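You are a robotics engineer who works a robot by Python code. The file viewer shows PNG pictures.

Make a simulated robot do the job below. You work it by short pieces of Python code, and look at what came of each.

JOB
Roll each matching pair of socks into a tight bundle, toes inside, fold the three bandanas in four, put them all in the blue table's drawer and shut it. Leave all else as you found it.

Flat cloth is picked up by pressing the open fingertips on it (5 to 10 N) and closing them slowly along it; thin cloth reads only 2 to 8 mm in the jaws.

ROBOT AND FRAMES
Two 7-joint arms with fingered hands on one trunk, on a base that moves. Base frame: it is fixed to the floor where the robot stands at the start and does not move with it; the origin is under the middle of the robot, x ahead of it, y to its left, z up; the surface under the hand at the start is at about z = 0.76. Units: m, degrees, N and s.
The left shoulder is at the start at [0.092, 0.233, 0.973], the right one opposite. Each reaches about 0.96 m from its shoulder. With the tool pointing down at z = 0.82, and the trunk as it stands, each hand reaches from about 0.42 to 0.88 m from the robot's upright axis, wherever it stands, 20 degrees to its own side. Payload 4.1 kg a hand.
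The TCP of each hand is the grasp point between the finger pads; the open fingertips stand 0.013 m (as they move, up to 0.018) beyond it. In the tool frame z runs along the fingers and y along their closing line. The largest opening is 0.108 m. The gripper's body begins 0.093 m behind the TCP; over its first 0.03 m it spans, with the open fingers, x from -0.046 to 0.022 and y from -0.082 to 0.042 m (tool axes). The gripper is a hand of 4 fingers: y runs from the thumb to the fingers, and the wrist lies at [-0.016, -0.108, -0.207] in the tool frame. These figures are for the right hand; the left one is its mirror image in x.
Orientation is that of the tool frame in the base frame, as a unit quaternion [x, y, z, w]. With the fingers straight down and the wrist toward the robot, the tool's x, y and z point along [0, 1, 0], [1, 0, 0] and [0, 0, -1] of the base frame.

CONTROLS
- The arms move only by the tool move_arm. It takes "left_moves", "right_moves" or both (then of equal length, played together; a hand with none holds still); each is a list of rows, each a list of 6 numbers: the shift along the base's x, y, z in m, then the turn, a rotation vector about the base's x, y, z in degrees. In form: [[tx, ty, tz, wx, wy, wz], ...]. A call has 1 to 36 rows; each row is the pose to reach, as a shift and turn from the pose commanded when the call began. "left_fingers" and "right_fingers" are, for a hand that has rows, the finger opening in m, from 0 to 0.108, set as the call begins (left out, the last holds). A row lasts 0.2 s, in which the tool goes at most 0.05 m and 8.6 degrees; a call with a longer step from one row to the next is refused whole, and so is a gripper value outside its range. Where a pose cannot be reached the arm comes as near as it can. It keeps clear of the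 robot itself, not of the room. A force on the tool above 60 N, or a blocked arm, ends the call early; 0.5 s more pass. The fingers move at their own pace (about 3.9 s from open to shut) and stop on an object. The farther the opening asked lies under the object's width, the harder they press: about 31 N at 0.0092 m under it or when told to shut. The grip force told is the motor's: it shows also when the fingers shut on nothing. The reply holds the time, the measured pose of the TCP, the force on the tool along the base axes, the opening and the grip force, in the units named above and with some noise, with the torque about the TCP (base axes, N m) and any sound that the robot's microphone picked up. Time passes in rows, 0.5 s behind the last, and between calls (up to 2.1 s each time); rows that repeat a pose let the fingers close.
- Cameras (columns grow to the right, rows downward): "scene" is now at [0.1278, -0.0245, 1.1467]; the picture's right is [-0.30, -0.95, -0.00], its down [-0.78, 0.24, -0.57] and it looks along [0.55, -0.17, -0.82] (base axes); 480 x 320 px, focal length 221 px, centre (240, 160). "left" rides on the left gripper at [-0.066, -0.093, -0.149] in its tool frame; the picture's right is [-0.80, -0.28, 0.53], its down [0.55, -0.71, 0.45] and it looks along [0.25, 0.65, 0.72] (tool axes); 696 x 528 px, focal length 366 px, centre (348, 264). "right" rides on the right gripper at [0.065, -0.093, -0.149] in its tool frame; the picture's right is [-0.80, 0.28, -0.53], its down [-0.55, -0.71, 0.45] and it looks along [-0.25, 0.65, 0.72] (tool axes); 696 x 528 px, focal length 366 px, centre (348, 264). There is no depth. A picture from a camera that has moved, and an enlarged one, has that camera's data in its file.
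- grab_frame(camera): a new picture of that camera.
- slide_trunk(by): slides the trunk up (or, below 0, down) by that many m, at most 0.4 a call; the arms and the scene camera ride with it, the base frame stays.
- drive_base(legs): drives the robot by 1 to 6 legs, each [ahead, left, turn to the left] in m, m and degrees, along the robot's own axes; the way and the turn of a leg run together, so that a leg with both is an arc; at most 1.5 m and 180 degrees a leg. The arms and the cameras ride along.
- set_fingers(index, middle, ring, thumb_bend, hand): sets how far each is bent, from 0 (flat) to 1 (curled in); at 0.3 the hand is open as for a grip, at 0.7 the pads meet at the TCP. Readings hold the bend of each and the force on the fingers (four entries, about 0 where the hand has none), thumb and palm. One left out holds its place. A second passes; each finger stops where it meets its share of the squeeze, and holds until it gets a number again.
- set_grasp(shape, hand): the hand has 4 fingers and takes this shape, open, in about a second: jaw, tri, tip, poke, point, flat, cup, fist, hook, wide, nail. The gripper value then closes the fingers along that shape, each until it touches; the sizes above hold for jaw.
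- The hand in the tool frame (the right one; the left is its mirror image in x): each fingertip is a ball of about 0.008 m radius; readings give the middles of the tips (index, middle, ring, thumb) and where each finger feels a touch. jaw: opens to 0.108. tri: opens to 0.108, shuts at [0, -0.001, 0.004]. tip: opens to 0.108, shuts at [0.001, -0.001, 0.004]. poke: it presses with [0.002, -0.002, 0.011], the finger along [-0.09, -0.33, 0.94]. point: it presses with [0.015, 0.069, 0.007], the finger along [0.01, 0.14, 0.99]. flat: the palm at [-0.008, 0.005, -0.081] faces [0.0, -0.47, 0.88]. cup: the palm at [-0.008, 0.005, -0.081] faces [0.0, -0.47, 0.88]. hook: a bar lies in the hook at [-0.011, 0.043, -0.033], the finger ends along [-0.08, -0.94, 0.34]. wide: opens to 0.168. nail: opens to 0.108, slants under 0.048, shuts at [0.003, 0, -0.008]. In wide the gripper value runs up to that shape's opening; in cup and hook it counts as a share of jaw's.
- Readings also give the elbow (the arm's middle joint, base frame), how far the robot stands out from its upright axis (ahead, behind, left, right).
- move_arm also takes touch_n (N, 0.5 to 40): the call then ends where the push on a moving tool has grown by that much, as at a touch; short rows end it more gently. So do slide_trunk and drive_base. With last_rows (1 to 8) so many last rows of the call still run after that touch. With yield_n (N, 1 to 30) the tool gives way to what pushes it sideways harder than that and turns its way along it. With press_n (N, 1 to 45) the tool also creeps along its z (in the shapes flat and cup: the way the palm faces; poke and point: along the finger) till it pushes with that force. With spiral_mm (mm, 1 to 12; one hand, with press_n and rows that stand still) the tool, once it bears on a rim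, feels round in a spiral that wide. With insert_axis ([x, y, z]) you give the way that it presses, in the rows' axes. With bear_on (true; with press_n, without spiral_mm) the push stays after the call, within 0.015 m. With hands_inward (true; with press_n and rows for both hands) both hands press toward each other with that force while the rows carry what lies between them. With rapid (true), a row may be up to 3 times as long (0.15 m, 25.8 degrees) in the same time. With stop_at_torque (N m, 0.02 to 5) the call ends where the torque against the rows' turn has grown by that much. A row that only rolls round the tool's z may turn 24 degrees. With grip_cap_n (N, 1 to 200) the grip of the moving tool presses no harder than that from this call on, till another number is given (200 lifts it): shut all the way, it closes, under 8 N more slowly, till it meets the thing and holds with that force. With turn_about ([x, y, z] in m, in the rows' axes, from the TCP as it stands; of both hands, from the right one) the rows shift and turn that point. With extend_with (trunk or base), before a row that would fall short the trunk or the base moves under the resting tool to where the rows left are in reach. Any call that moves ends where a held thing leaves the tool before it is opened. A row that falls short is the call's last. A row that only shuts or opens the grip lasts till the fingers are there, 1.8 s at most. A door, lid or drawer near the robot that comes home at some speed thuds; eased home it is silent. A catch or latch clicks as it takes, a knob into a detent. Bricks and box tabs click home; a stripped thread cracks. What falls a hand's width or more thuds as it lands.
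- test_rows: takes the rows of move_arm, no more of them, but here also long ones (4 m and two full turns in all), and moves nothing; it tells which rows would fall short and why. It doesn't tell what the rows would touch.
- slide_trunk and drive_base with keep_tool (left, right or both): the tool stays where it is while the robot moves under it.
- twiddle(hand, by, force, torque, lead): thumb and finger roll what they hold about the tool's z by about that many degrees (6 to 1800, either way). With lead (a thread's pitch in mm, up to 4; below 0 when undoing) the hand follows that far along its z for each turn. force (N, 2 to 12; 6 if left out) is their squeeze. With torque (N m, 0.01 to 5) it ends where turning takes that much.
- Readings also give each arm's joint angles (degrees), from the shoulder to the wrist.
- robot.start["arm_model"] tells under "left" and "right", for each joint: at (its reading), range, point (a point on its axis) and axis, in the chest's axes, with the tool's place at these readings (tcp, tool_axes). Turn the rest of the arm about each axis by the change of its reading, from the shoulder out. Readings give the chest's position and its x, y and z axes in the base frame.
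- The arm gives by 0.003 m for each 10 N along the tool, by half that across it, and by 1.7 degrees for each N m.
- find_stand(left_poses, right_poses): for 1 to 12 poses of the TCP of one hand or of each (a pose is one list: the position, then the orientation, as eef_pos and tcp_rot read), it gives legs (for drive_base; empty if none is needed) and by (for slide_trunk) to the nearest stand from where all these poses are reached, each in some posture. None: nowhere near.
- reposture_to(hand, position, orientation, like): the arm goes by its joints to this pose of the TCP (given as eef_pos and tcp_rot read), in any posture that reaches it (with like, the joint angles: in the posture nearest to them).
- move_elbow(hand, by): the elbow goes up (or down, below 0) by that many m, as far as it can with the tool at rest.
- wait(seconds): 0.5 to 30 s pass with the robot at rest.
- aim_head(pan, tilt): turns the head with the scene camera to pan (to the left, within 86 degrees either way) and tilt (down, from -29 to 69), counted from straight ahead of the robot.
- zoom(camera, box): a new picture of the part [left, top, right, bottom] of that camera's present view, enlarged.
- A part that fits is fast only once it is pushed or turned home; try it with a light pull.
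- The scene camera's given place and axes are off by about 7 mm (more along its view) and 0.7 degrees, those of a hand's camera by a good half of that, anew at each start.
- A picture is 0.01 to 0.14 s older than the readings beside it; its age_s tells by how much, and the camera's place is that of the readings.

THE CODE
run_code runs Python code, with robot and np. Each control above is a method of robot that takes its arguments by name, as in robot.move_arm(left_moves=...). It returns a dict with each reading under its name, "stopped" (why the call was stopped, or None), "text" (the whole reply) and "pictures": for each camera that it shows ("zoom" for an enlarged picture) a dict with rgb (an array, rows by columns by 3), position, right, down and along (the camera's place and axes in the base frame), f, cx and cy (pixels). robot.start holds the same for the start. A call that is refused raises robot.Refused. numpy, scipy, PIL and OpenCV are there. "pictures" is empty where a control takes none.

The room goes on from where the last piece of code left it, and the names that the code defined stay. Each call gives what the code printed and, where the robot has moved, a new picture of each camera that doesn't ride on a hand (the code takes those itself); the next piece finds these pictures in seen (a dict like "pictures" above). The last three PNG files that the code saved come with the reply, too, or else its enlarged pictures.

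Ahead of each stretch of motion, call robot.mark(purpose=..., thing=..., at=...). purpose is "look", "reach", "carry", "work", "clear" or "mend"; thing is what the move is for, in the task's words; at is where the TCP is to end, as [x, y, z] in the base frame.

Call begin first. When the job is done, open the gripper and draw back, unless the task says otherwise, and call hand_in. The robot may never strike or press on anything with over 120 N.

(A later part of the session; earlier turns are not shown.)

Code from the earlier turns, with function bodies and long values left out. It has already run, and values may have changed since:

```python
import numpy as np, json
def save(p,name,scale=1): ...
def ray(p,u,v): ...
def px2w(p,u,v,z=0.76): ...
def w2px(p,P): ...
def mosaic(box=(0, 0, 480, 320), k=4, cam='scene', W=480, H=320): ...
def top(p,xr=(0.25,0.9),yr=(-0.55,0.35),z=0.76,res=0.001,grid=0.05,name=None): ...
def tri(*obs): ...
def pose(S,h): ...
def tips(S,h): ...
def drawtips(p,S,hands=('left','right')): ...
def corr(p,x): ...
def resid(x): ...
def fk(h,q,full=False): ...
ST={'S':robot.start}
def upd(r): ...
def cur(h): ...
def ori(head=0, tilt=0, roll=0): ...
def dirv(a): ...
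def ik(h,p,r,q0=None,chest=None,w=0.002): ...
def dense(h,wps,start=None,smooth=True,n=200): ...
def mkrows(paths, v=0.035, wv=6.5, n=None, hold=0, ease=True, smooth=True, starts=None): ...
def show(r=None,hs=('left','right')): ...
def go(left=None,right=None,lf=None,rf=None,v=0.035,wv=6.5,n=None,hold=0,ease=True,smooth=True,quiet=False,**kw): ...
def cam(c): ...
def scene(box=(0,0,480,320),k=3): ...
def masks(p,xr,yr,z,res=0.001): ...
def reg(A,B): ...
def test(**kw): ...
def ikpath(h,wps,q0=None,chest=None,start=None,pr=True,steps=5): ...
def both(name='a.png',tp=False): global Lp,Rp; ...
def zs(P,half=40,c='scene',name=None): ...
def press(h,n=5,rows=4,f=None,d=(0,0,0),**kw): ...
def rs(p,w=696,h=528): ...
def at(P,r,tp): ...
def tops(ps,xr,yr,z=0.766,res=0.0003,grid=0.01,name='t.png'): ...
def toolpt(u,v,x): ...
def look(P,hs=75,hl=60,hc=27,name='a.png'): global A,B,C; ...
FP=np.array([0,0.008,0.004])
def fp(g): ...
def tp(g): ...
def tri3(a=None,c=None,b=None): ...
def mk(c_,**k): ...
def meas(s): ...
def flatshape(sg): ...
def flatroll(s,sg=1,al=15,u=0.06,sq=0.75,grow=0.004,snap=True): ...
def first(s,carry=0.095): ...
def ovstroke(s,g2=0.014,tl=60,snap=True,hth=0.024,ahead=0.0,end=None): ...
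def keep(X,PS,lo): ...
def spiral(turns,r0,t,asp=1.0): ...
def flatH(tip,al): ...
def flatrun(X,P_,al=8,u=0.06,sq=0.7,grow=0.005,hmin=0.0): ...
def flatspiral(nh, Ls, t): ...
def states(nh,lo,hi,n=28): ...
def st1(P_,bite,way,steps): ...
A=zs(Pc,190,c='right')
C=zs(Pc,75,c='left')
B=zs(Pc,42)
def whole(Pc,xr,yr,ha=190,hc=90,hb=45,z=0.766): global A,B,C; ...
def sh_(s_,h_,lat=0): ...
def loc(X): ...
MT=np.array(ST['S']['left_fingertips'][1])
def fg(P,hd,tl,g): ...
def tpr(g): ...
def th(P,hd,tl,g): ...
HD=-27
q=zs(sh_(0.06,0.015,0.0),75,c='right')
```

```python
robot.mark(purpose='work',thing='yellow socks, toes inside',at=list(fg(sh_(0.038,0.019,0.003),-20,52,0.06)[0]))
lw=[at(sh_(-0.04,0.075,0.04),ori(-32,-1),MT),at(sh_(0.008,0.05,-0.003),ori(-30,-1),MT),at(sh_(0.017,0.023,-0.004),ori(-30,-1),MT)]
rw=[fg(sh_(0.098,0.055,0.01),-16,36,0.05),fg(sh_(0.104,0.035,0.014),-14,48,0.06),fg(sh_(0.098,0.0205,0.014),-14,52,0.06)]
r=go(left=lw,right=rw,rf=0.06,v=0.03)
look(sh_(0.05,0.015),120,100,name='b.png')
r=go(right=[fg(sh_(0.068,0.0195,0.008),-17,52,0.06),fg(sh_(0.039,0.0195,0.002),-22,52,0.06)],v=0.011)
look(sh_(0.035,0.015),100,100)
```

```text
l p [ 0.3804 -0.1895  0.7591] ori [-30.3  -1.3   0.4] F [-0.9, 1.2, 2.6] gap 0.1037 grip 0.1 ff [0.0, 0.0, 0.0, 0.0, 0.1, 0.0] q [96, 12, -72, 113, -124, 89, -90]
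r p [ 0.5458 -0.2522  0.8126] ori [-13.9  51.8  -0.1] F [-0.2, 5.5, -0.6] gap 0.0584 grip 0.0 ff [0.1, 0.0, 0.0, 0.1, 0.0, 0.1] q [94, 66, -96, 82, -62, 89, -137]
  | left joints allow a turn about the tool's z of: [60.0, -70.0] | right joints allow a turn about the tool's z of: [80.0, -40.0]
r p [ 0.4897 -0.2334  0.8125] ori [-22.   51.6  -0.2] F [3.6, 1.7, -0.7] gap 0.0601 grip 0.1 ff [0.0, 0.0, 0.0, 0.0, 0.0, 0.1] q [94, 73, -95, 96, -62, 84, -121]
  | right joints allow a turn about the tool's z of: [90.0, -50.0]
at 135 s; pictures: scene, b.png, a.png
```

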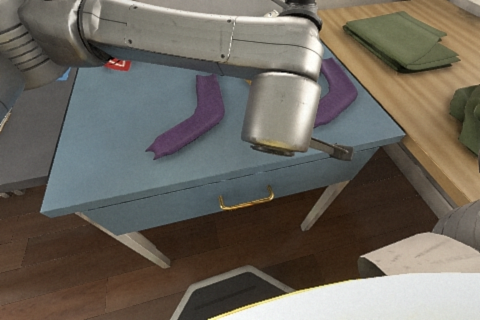

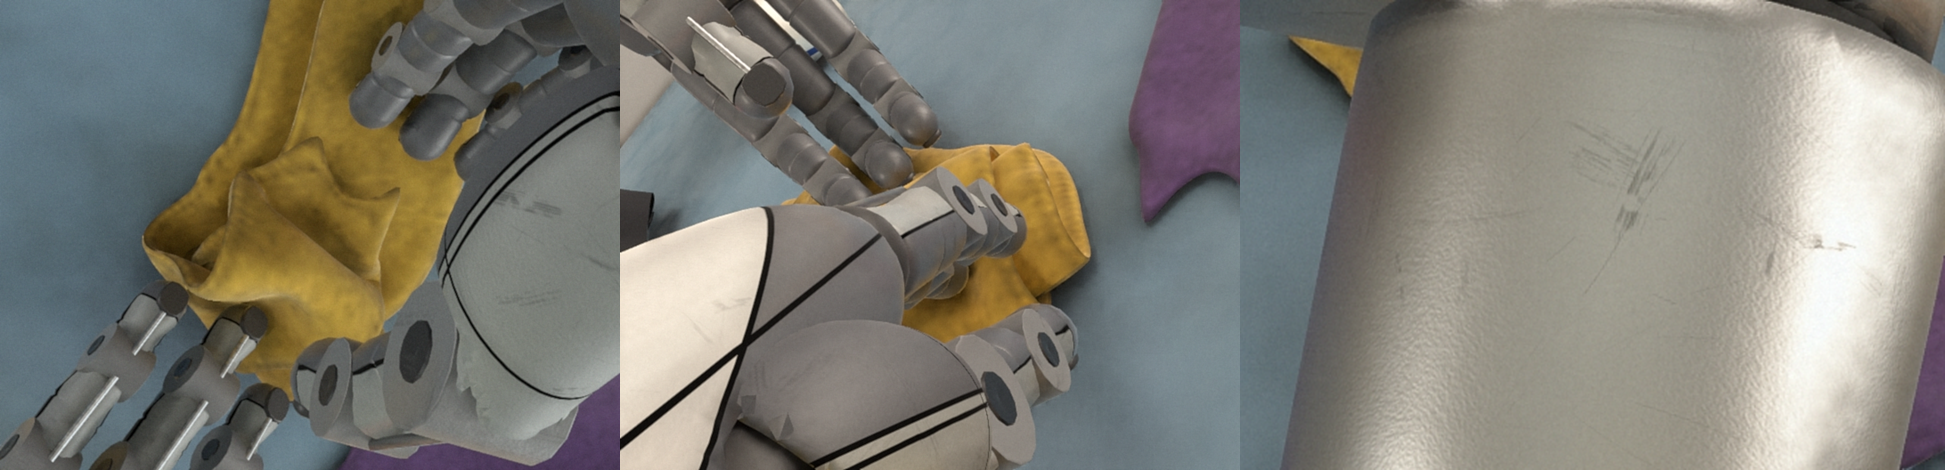

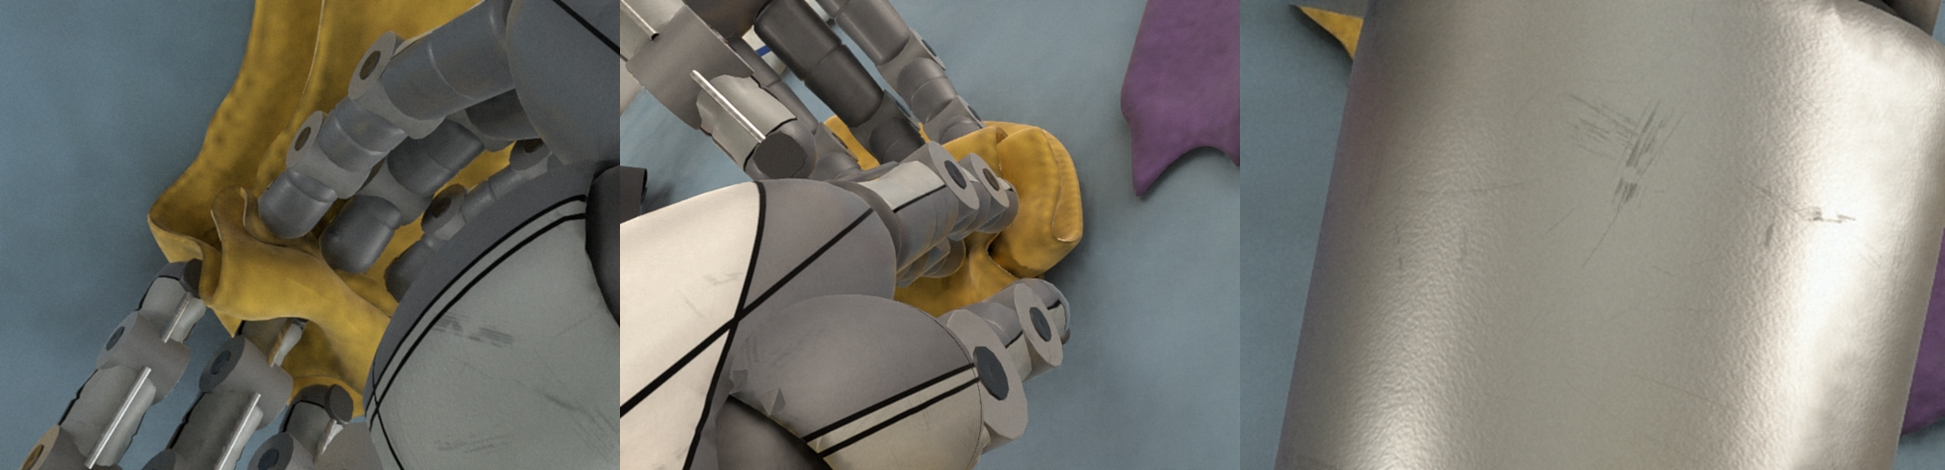

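```python
robot.mark(purpose='work',thing='yellow socks, roll',at=list(at(sh_(0.04,0.02,-0.004),ori(-26,-5),MT)[0]))
lw=[at(sh_(0.009,0.033,-0.004),ori(-30,-2),MT),at(sh_(0.021,0.037,-0.004),ori(-28,-4),MT),at(sh_(0.036,0.028,-0.004),ori(-26,-6),MT),at(sh_(0.043,0.021,-0.004),ori(-26,-6),MT)]
rw=[fg(sh_(0.039,0.0195,0.002),-22,52,0.06),fg(sh_(0.043,0.021,0.002),-22,52,0.06),fg(sh_(0.064,0.023,0.005),-20,50,0.06),fg(sh_(0.10,0.05,0.012),-16,36,0.06)]
r=go(left=lw,right=rw,n=12)
look(sh_(0.035,0.015),110,100,name='b.png')
robot.mark(purpose='clear',thing='yellow socks',at=list(at(sh_(-0.06,0.09,0.14),ori(-35,0),MT)[0]))
r=go(left=[at(sh_(0.04,0.045,-0.004),ori(-26,-5),MT),at(sh_(-0.01,0.08,0.03),ori(-30,-1),MT),at(sh_(-0.06,0.09,0.14),ori(-36,0),MT)],v=0.03)
look(sh_(0.03,0.01),110,65)
tops([A,C,B],(0.43,0.59),(-0.32,-0.17),z=0.77,res=0.00024,grid=0.02)
```

```text
l p [ 0.4032 -0.2092  0.7486] ori [-25.7  -6.    0. ] F [-0.9, 1.2, 2.5] gap 0.1037 grip 0.1 ff [0.0, 0.1, 0.1, 0.0, 0.0, 0.1] q [97, 10, -74, 110, -130, 90, -85]
r p [ 0.5386 -0.2517  0.8361] ori [-16.3  36.5   0.3] F [0.6, 3.3, -1.3] gap 0.0602 grip 0.1 ff [0.1, 0.0, 0.0, 0.1, 0.1, 0.0] q [99, 73, -94, 95, -72, 82, -125]
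  | left joints allow a turn about the tool's z of: [60.0, -70.0] | right joints allow a turn about the tool's z of: [100.0, -40.0]
l p [ 0.3817 -0.0144  0.8288] ori [-36.1   0.1  -0.1] F [-1.1, 0.3, 0.5] gap 0.1037 grip 0.1 ff [0.0, 0.0, 0.0, 0.0, 0.1, 0.0] q [91, 43, -60, 135, -110, 85, -103]
  | left joints allow a turn about the tool's z of: [40.0, -340.0]
at 140 s; pictures: scene, b.png, a.png, t.png
```

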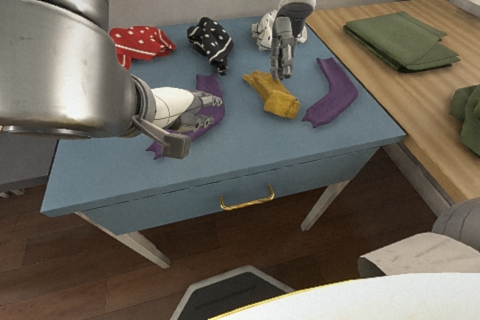

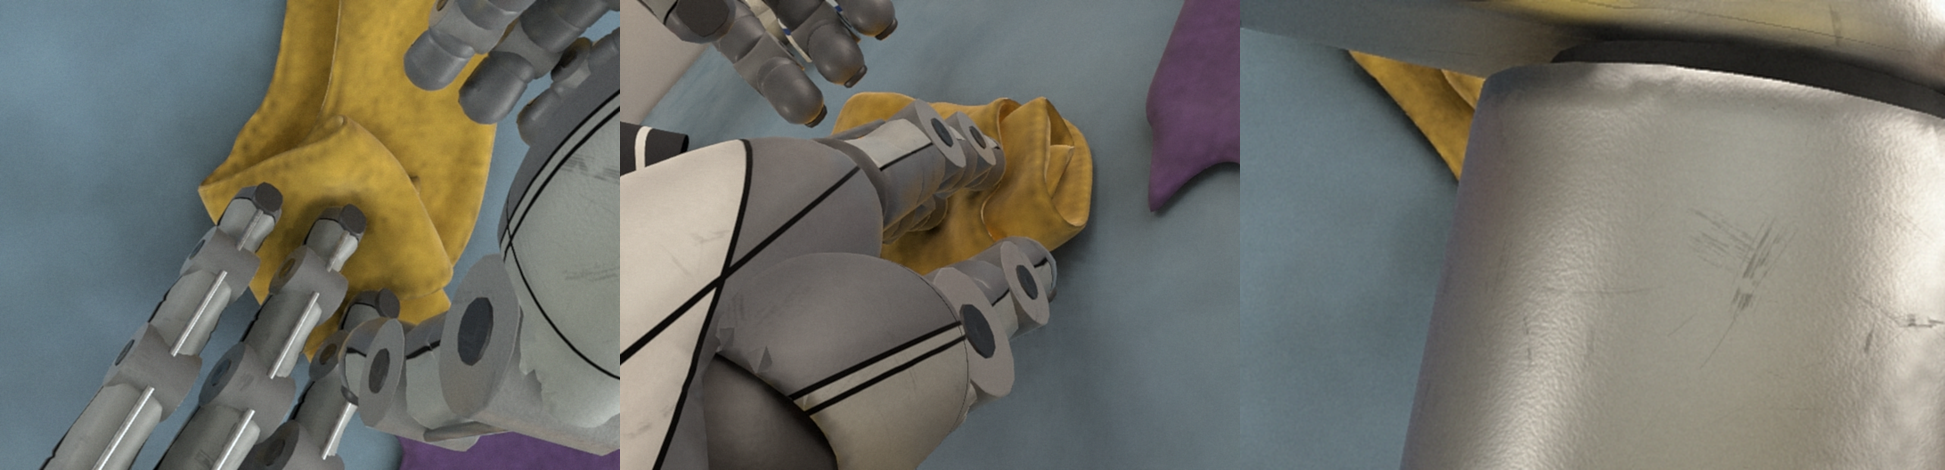

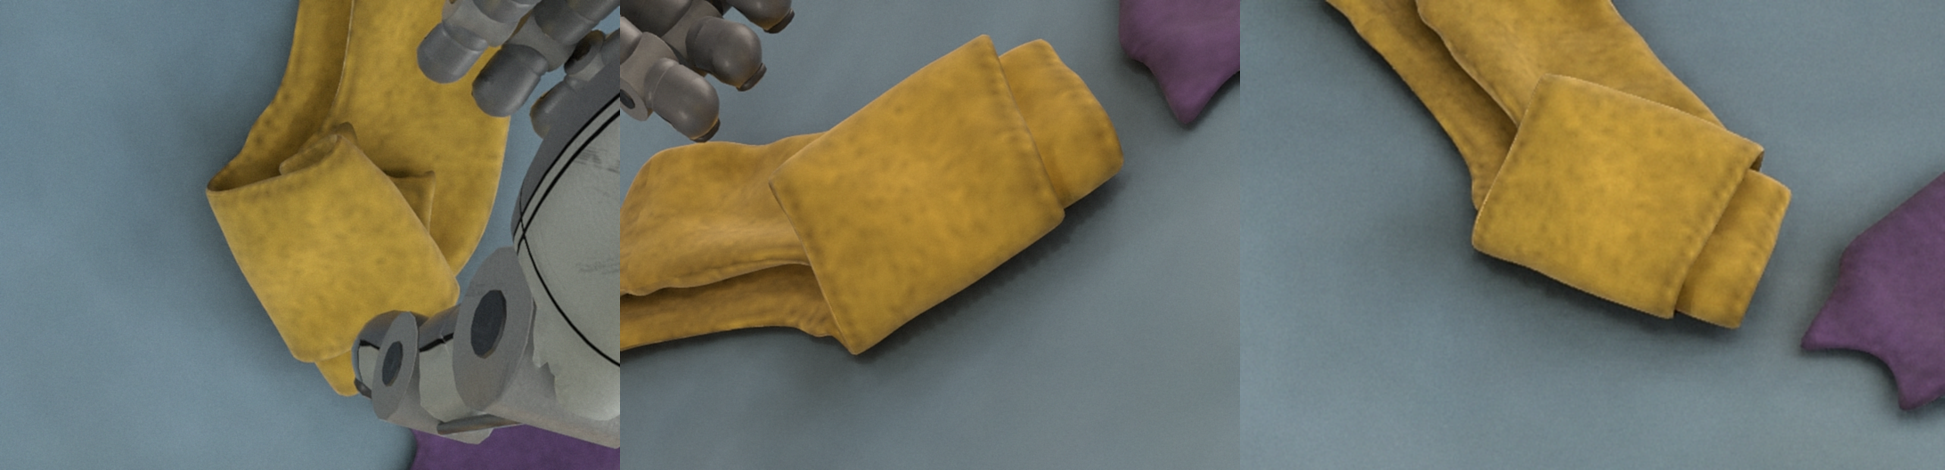

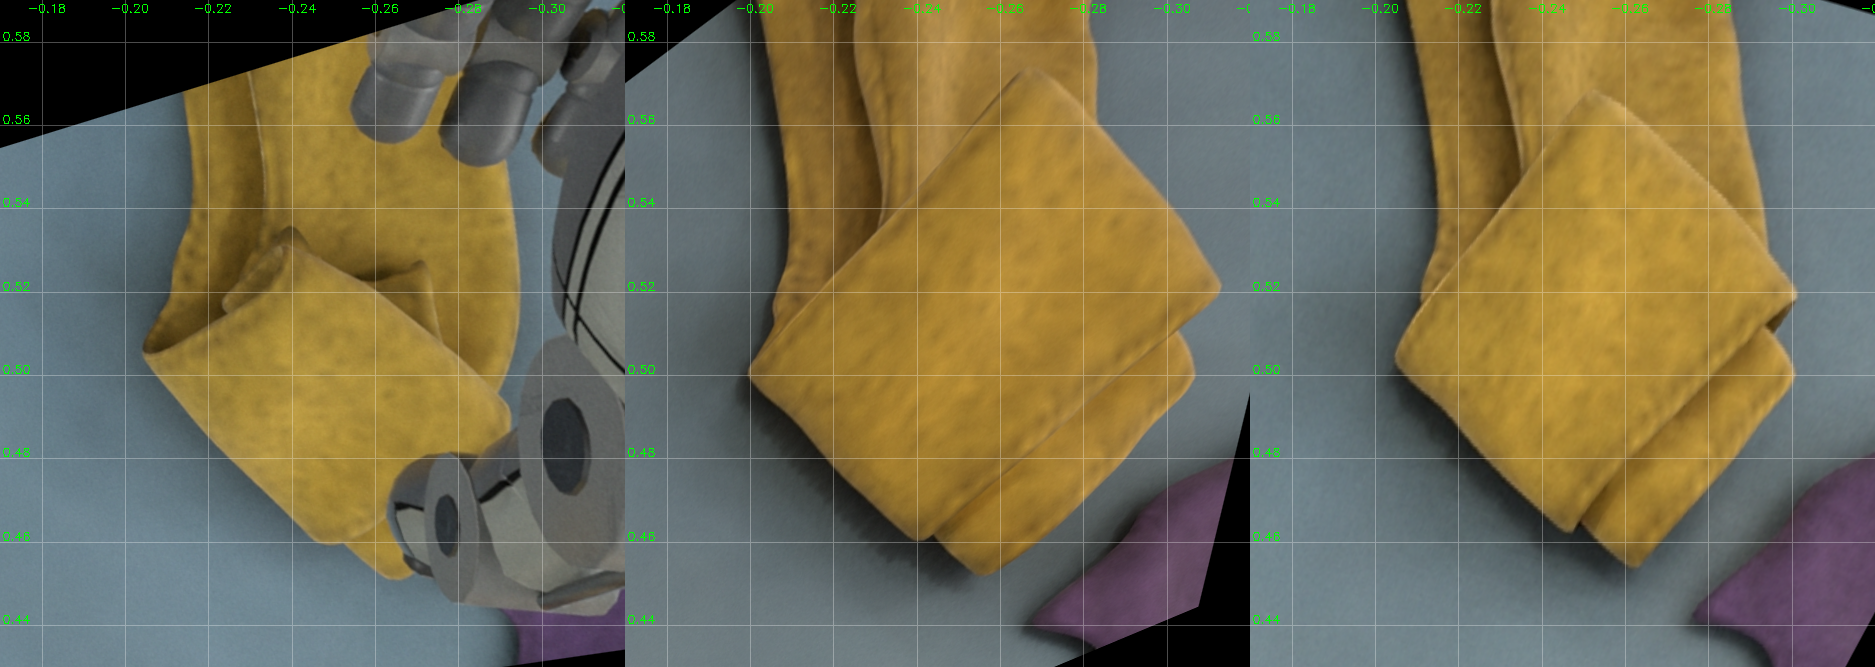

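```python
HD=-40; d=dirv(HD); O=np.array([0.479,-0.2345,0.760])
TL=-30
w1=[th(sh_(-0.005,0.075,0.002),-30,0,0.04),th(sh_(-0.02,0.035,0.002),HD,-24,0.03),th(sh_(-0.014,0.0095,0.002),HD,TL,0.03)]
w2=[th(sh_(0.008,0.0095,0.002),HD,TL,0.004)]
t=test(right=w1+w2); ikpath('right',w1)
if 'every row' in t['text']:
    robot.mark(purpose='reach',thing='yellow socks, roll',at=list(w1[-1][0]))
    r=go(right=w1,rf=0.03,v=0.025,wv=7.5); print([loc(t) for t in tips(ST['S'],'right')])
    look(sh_(0.015,0.01),100,60,name='b.png')
    robot.mark(purpose='work',thing='yellow socks, roll',at=list(w2[-1][0]))
    r=go(right=w2,rf=0.0,n=5,hold=3,ease=False,grip_cap_n=15); print([loc(t) for t in tips(ST['S'],'right')])
    look(sh_(0.02,0.015),100,60)
```

```text
every row is in reach
right fingertips at the last pose, as now bent (base frame): [[0.525, -0.257, 0.792], [0.514, -0.271, 0.793], [0.501, -0.283, 0.797], [0.467, -0.224, 0.756]]
r [ 0.5017 -0.242   0.838 ] [-30.   0.   0.] [ 109   76  -94  128 -105   85  -75] err 0.000 0.0 elb [ 0.31 -0.5   1.15]
r [ 0.4814 -0.2313  0.8071] [-40. -24.   0.] [ 107   54  -99  138 -120  113  -38] err 0.000 0.0 elb [ 0.4  -0.4   1.13]
r [ 0.485  -0.2343  0.7836] [-40. -30.  -0.] [ 110   45 -111  138 -123  113  -26] err 0.000 0.0 elb [ 0.43 -0.34  1.14]
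r p [ 0.485  -0.2333  0.7847] ori [-39.8 -30.3   0. ] F [-1.5, 2.3, 4.2] gap 0.0274 grip 0.2 ff [0.1, 0.1, 0.0, 0.0, 3.7, 0.0] q [114, 42, -115, 138, -121, 110, -23]
  | right joints allow a turn about the tool's z of: [0.0, -20.0]
[array([0.025 , 0.0311, 0.0131]), array([ 0.0245,  0.0325, -0.0059]), array([ 0.0242,  0.0357, -0.0218]), array([-0.0136,  0.0108,  0.0039])]
r p [ 0.4929 -0.2412  0.7788] ori [-40.3 -29.9  -0.2] F [-1.4, 4.1, 7.0] gap 0.0 grip 15.1 ff [0.1, 0.0, 0.0, 0.0, 0.0, 0.0] q [118, 40, -122, 136, -120, 103, -20]
  | right joints allow a turn about the tool's z of: [0.0, -30.0]
[array([0.0246, 0.0185, 0.0127]), array([ 0.0235,  0.0183, -0.0054]), array([ 0.015 ,  0.019 , -0.0234]), array([0.0092, 0.0112, 0.0044])]
at 146 s; pictures: scene, b.png, a.png
```

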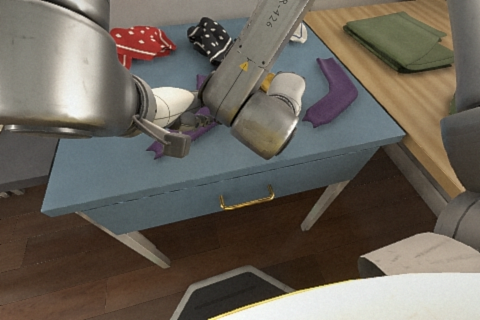

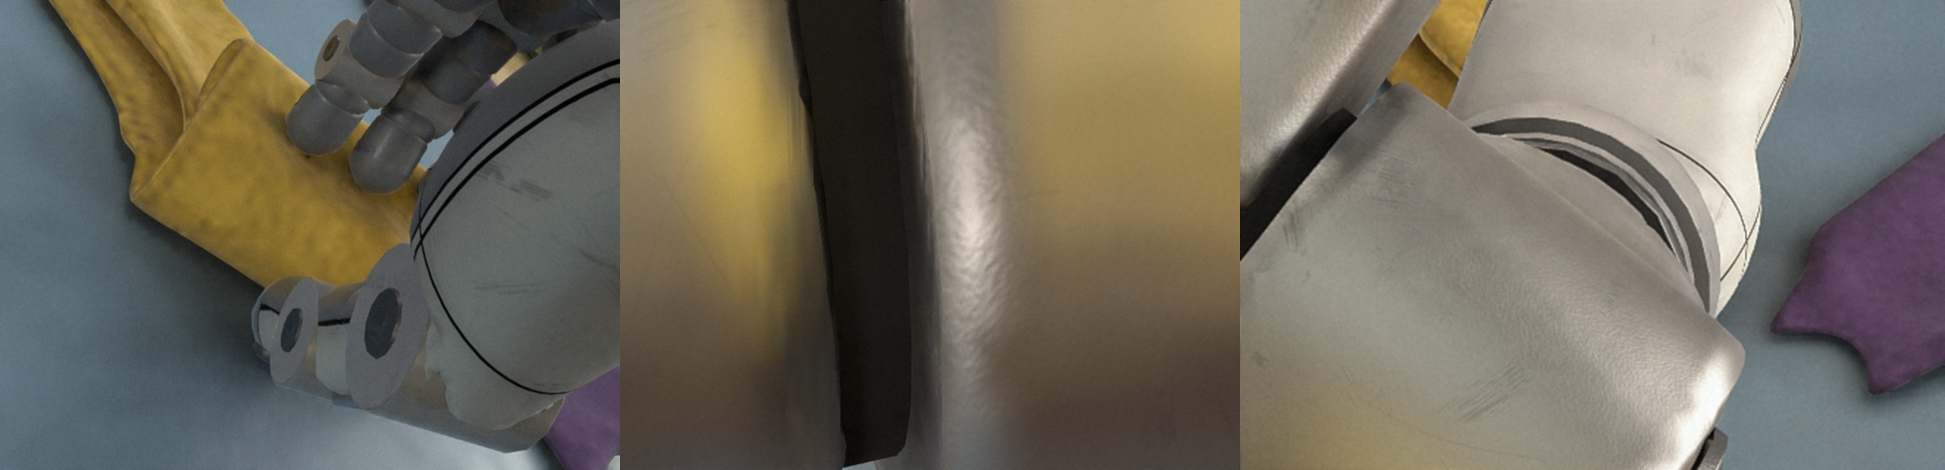

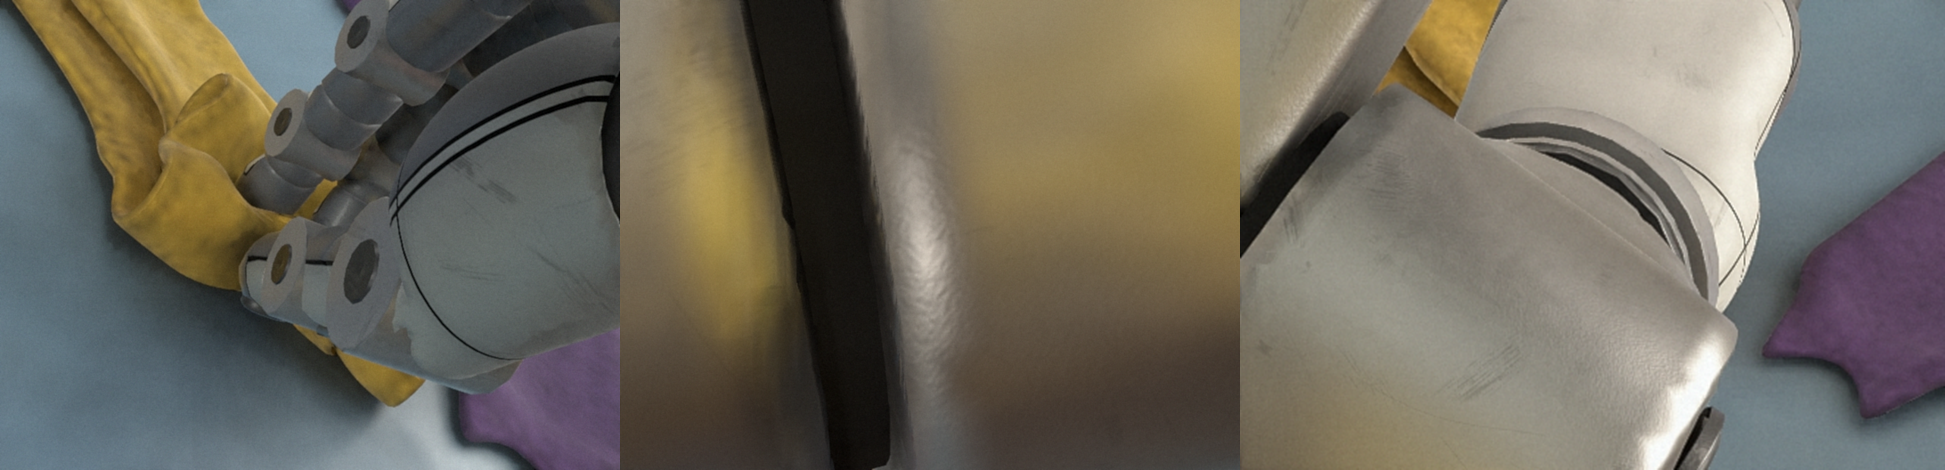

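```python
r=go(right=[at(sh_(0.026,0.03,0.003),ori(-37,-12),FP),at(sh_(0.036,0.05,0.007),ori(-28,15),FP),at(sh_(0.05,0.056,0.016),ori(-16,45),FP)],v=0.02,wv=7.5)
look(sh_(0.04,0.03,0.01),110,65)
```

```text
r p [ 0.5256 -0.2546  0.8218] ori [-15.6  45.1   0.6] F [-1.8, 2.2, -1.8] gap 0.0 grip 14.7 ff [0.0, 0.0, 0.1, 0.0, 0.0, 0.0] q [111, 70, -118, 92, -57, 75, -135]
  | right joints allow a turn about the tool's z of: [100.0, -30.0]
at 150 s; pictures: scene, a.png
```

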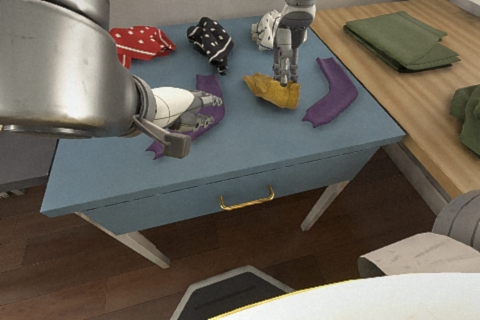

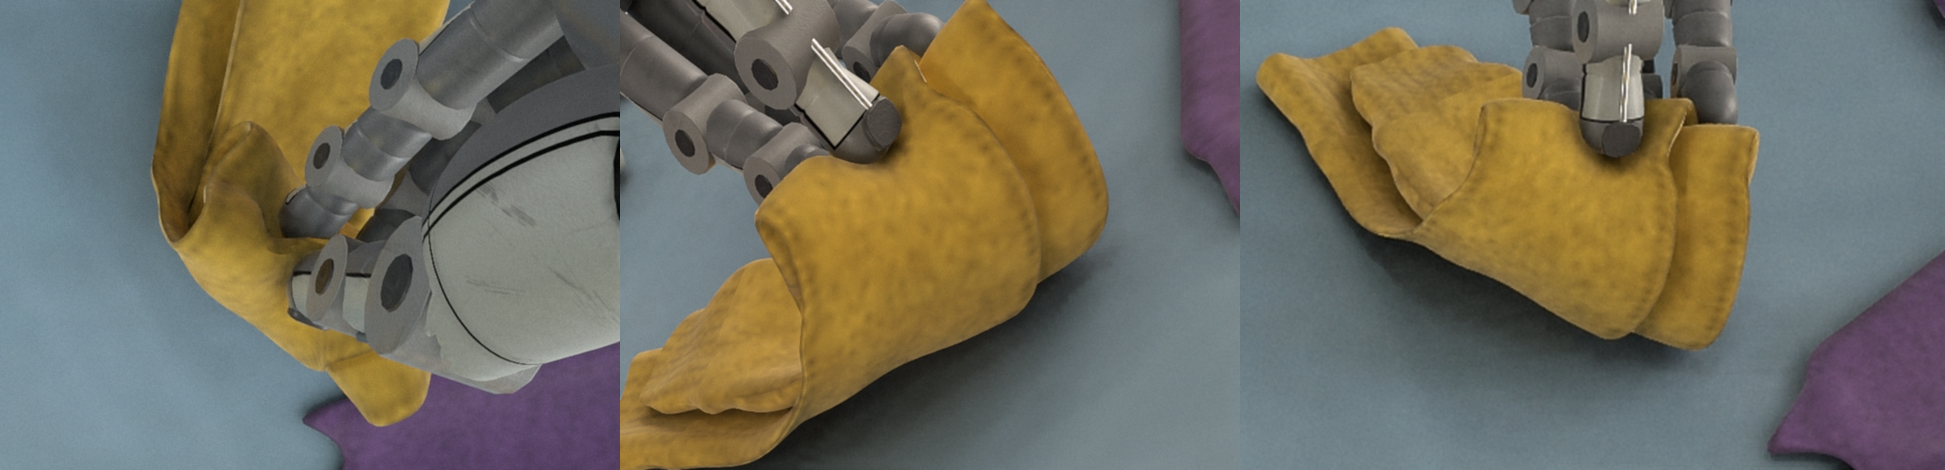

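```python
whole(np.array([0.585,-0.24,0.77]),(0.45,0.71),(-0.35,-0.14),ha=180,hc=95,hb=35)
q=zs(sh_(0.05,0.035,0.03),70,c='right'); save(q,'b.png',1.4)
```

```text
at 151 s; pictures: a.png, t.png, b.png
```

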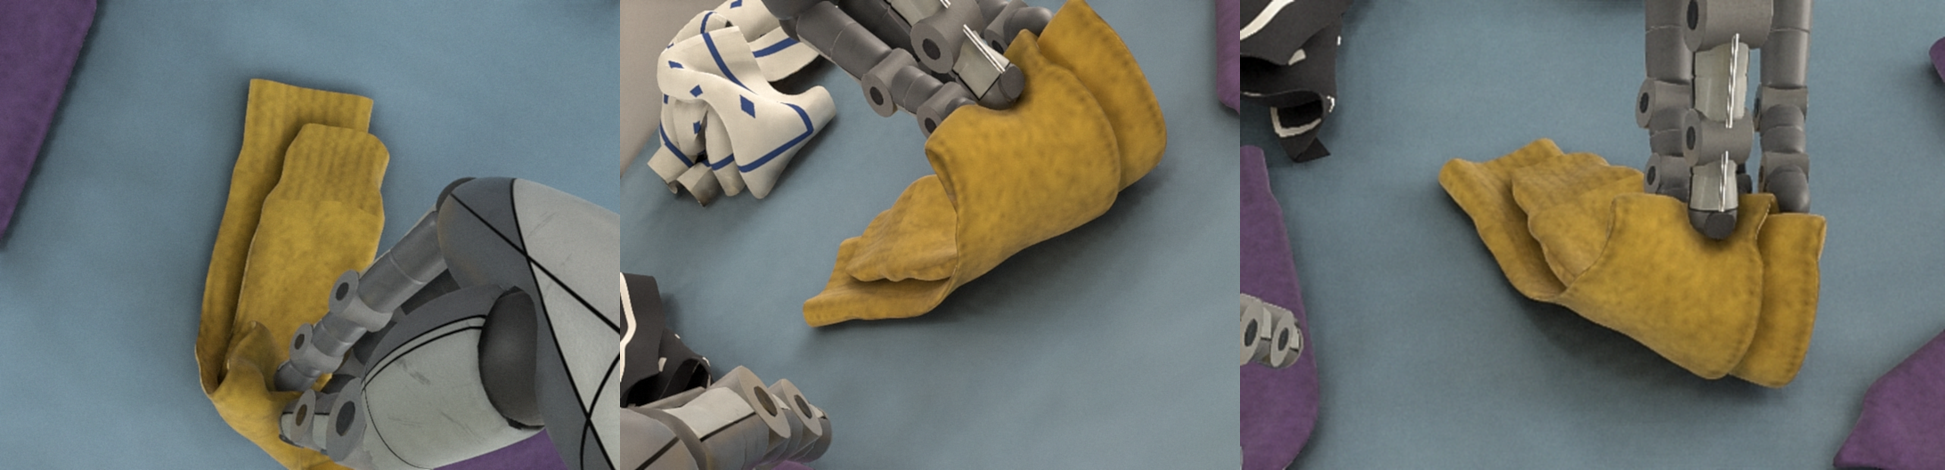

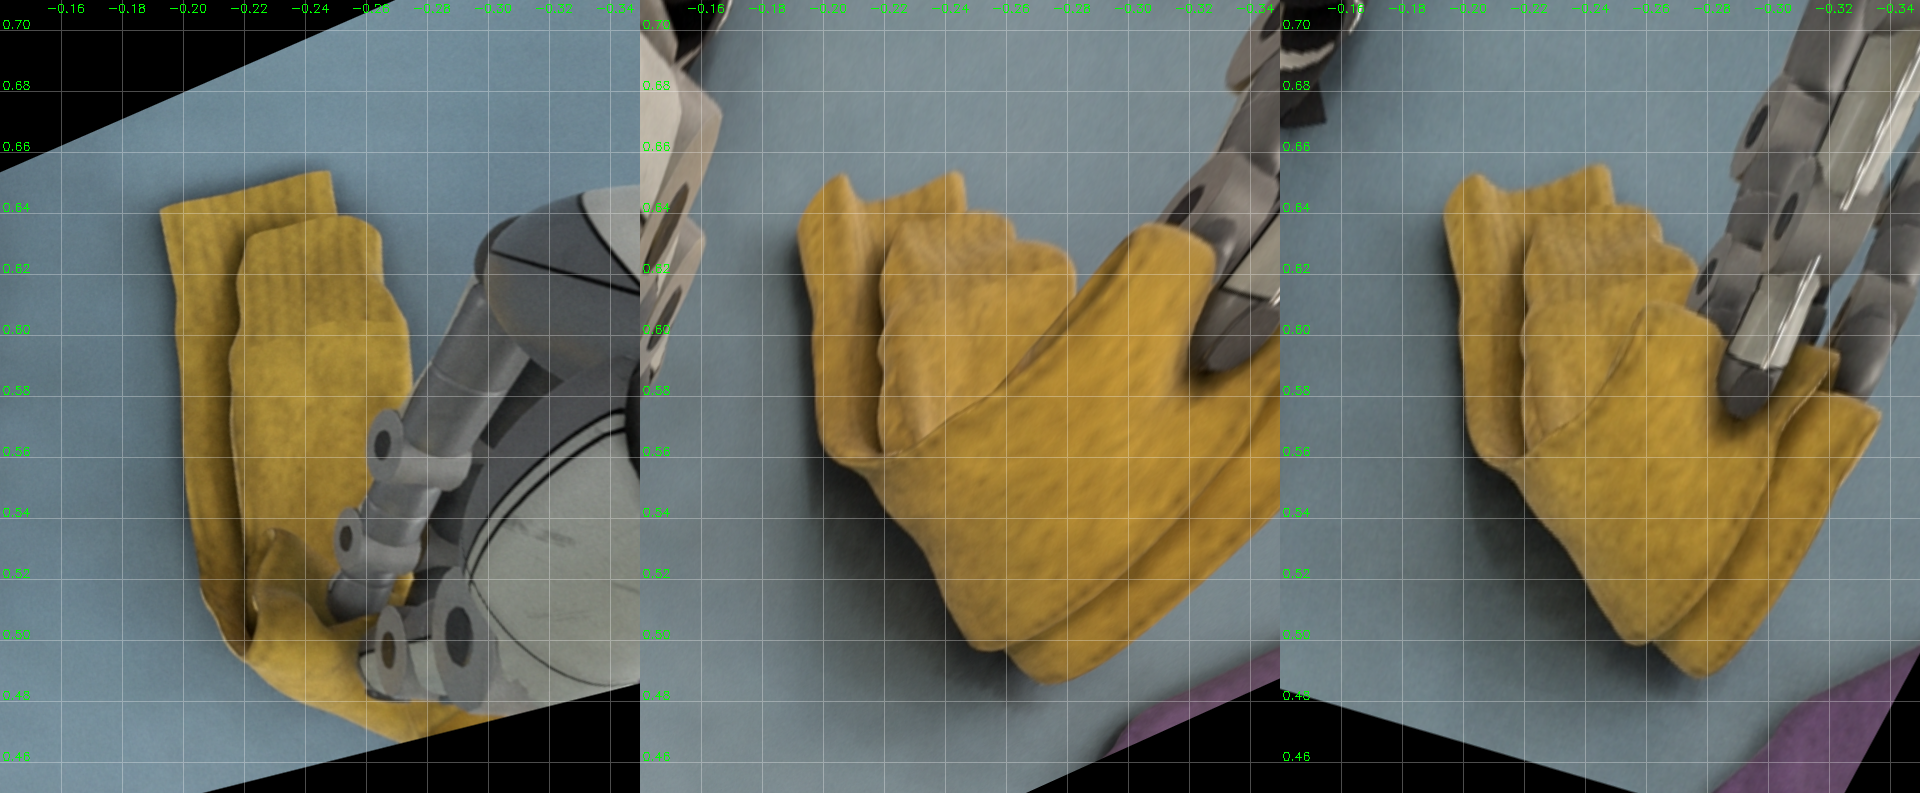

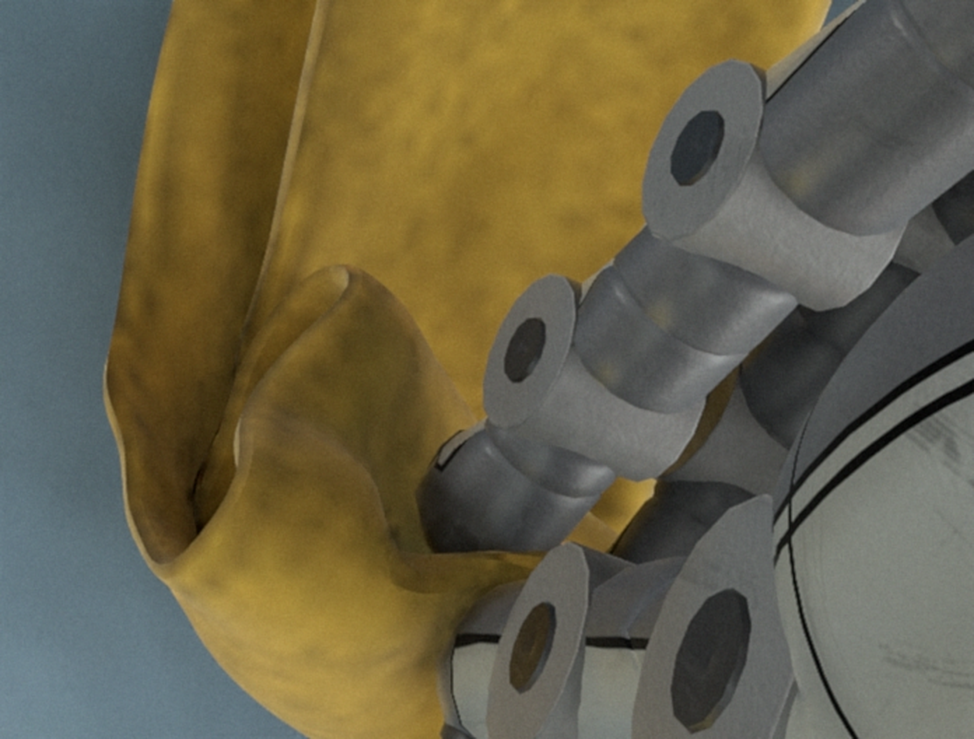

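```python
HD=4; d=dirv(HD); O=np.array([0.52,-0.243,0.760])
robot.mark(purpose='work',thing='yellow socks, roll',at=list(sh_(0.042,0.038)))
rw=[at(sh_(0.011,0.045,-0.006),ori(-6,50),FP),at(sh_(0.026,0.038,-0.002),ori(2,53),FP),at(sh_(0.044,0.031,0.0),ori(5,54),FP)]
lw=[at((0.47,-0.135,0.85),ori(-30,0),MT),at((0.47,-0.19,0.84),ori(-22,0),MT),at((0.472,-0.228,0.828),ori(-15,0),MT)]
t=test(left=lw+[at(sh_(0.015,0.02),ori(-12,-2),MT)],right=rw+rw[-1:])
if 'every row' in t['text']:
    r=go(left=lw,right=rw,v=0.025)
    look(sh_(0.025,0.02),110,100)
```

```text
every row is in reach
left fingertips at the last pose, as now bent (base frame): [[0.519, -0.263, 0.785], [0.535, -0.242, 0.78], [0.53, -0.217, 0.784], [0.469, -0.254, 0.787]]
right fingertips at the last pose, as now bent (base frame): [[0.561, -0.23, 0.791], [0.563, -0.25, 0.792], [0.565, -0.267, 0.8], [0.554, -0.24, 0.804]]
l p [ 0.3579 -0.209   0.8069] ori [-15.    0.3  -0. ] F [0.3, 1.4, 1.4] gap 0.1037 grip 0.1 ff [0.0, 0.1, 0.0, 0.1, 0.0, 0.0] q [110, 8, -72, 107, -111, 94, -73]
r p [ 0.562  -0.2398  0.7994] ori [ 4.8 54.2 -0.2] F [-0.9, 3.0, -2.2] gap 0.0 grip 15.4 ff [0.1, 0.0, 0.1, 0.1, 0.0, 0.0] q [104, 57, -114, 75, -54, 85, -159]
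  | left joints allow a turn about the tool's z of: [70.0, -20.0] | right joints allow a turn about the tool's z of: [50.0, -10.0]
at 154 s; pictures: scene, a.png
```

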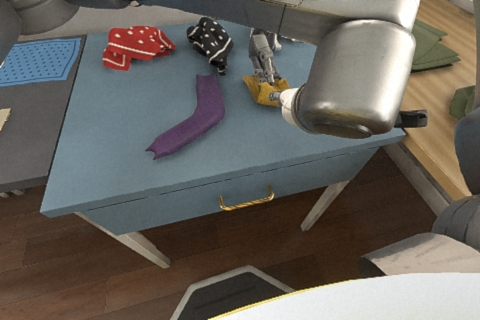

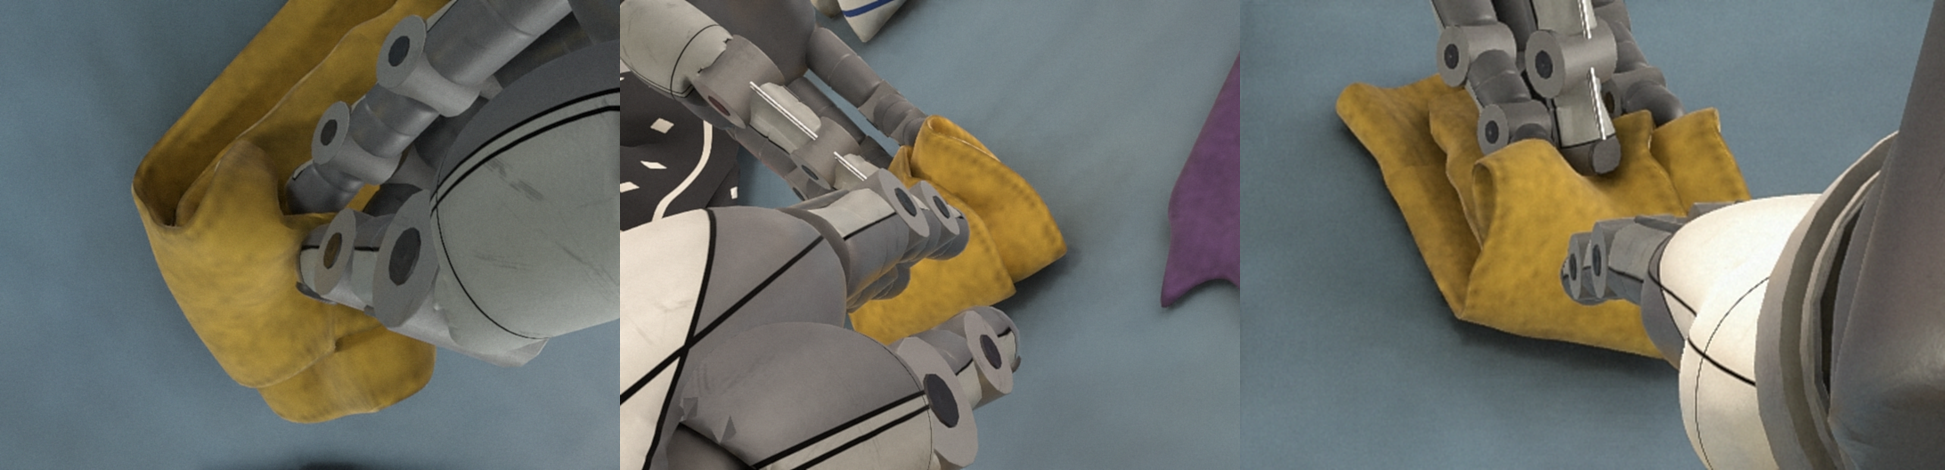

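```python
for n_,X in (('L',tri3((135,188),None,(1463,318))),('Rtop',tri3((285,420),(1065,252),None)),('Rlow',tri3((250,386),(1012,292),None)),('crestL',tri3((205,195),None,(1478,160)))): print(n_,X,loc(X[0]))
print([loc(t) for t in tips(ST['S'],'right')])
q=zs(sh_(0.04,0.02,0.02),70,c='right'); save(q,'b.png',1.4)
```

```text
L (array([ 0.5258, -0.1966,  0.7765]), [0.0018, 0.0018]) [0.009  0.0165 0.0459]
Rtop (array([ 0.4899, -0.2741,  0.7732]), [0.0046, 0.0046]) [-0.0322  0.0132 -0.0289]
Rlow (array([ 0.4942, -0.2543,  0.7755]), [0.0072, 0.0072]) [-0.0265  0.0155 -0.0095]
crestL (array([ 0.5506, -0.2053,  0.8092]), [0.0, 0.0]) [0.0332 0.0492 0.0355]
[array([0.0428, 0.0306, 0.0102]), array([ 0.0412,  0.0319, -0.0095]), array([ 0.0428,  0.0392, -0.0269]), array([0.0352, 0.043 , 0.0013])]
at 154 s; pictures: b.png
```

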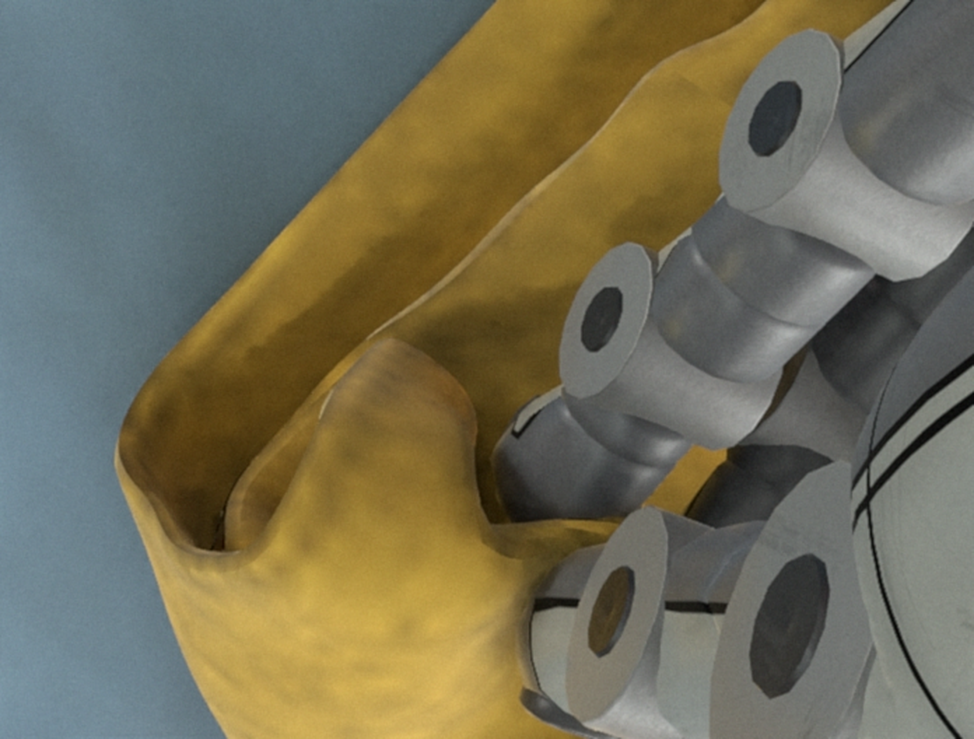

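```python
robot.mark(purpose='work',thing='yellow socks, roll',at=list(at(sh_(0.03,0.024,0.005),ori(-12,-8),MT)[0]))
r=go(left=[at(sh_(-0.012,0.052,0.008),ori(-14,-3),MT),at(sh_(0.006,0.036,0.005),ori(-13,-5),MT),at(sh_(0.012,0.027,0.004),ori(-12,-6),MT)],v=0.02,quiet=True)
lw=[at(sh_(0.014,0.027,0.004),ori(-12,-6),MT),at(sh_(0.026,0.028,0.002),ori(-12,-8),MT),at(sh_(0.04,0.025,0.0),ori(-12,-10),MT)]
rw=[fg(sh_(0.055,0.031),5,52,0.012),fg(sh_(0.074,0.034),4,44,0.028),fg(sh_(0.095,0.06),2,28,0.042)]
r=go(left=lw,right=rw,rf=0.042,n=10,ease=False)
look(sh_(0.03,0.015),110,100,name='b.png')
robot.mark(purpose='clear',thing='yellow socks',at=list(at((0.50,-0.07,0.85),ori(-35,0),MT)[0]))
r=go(left=[at(sh_(0.036,0.05,0.0),ori(-13,-7),MT),at((0.52,-0.2,0.84),ori(-22,-2),MT),at((0.50,-0.05,0.85),ori(-38,0),MT)],v=0.032)
look(sh_(0.025,0.01),110,65)
tops([A,C,B],(0.47,0.67),(-0.32,-0.16),z=0.77,res=0.00025,grid=0.02)
```

```text
l p [ 0.451  -0.2286  0.7443] ori [-12.1 -10.    0. ] F [-2.2, 0.3, 1.1] gap 0.1037 grip 0.0 ff [0.0, 0.0, 0.0, 0.1, 0.1, 0.0] q [106, 6, -82, 100, -126, 88, -72]
r p [ 0.5911 -0.2366  0.8371] ori [ 2.  28.1 -0.4] F [0.3, 2.8, -2.0] gap 0.0419 grip 0.0 ff [0.0, 0.1, 0.0, 0.1, 0.0, 0.0] q [113, 66, -113, 90, -67, 67, -146]
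  | left joints allow a turn about the tool's z of: [70.0, -40.0] | right joints allow a turn about the tool's z of: [120.0, -20.0]
l p [0.4025 0.0123 0.829 ] ori [-37.9   0.3  -0. ] F [-0.9, 1.4, 0.0] gap 0.1037 grip 0.1 ff [0.0, 0.0, 0.0, 0.1, 0.1, 0.1] q [98, 53, -70, 135, -107, 71, -108]
  | left joints allow a turn about the tool's z of: [40.0, -340.0]
at 161 s; pictures: scene, b.png, a.png, t.png
```

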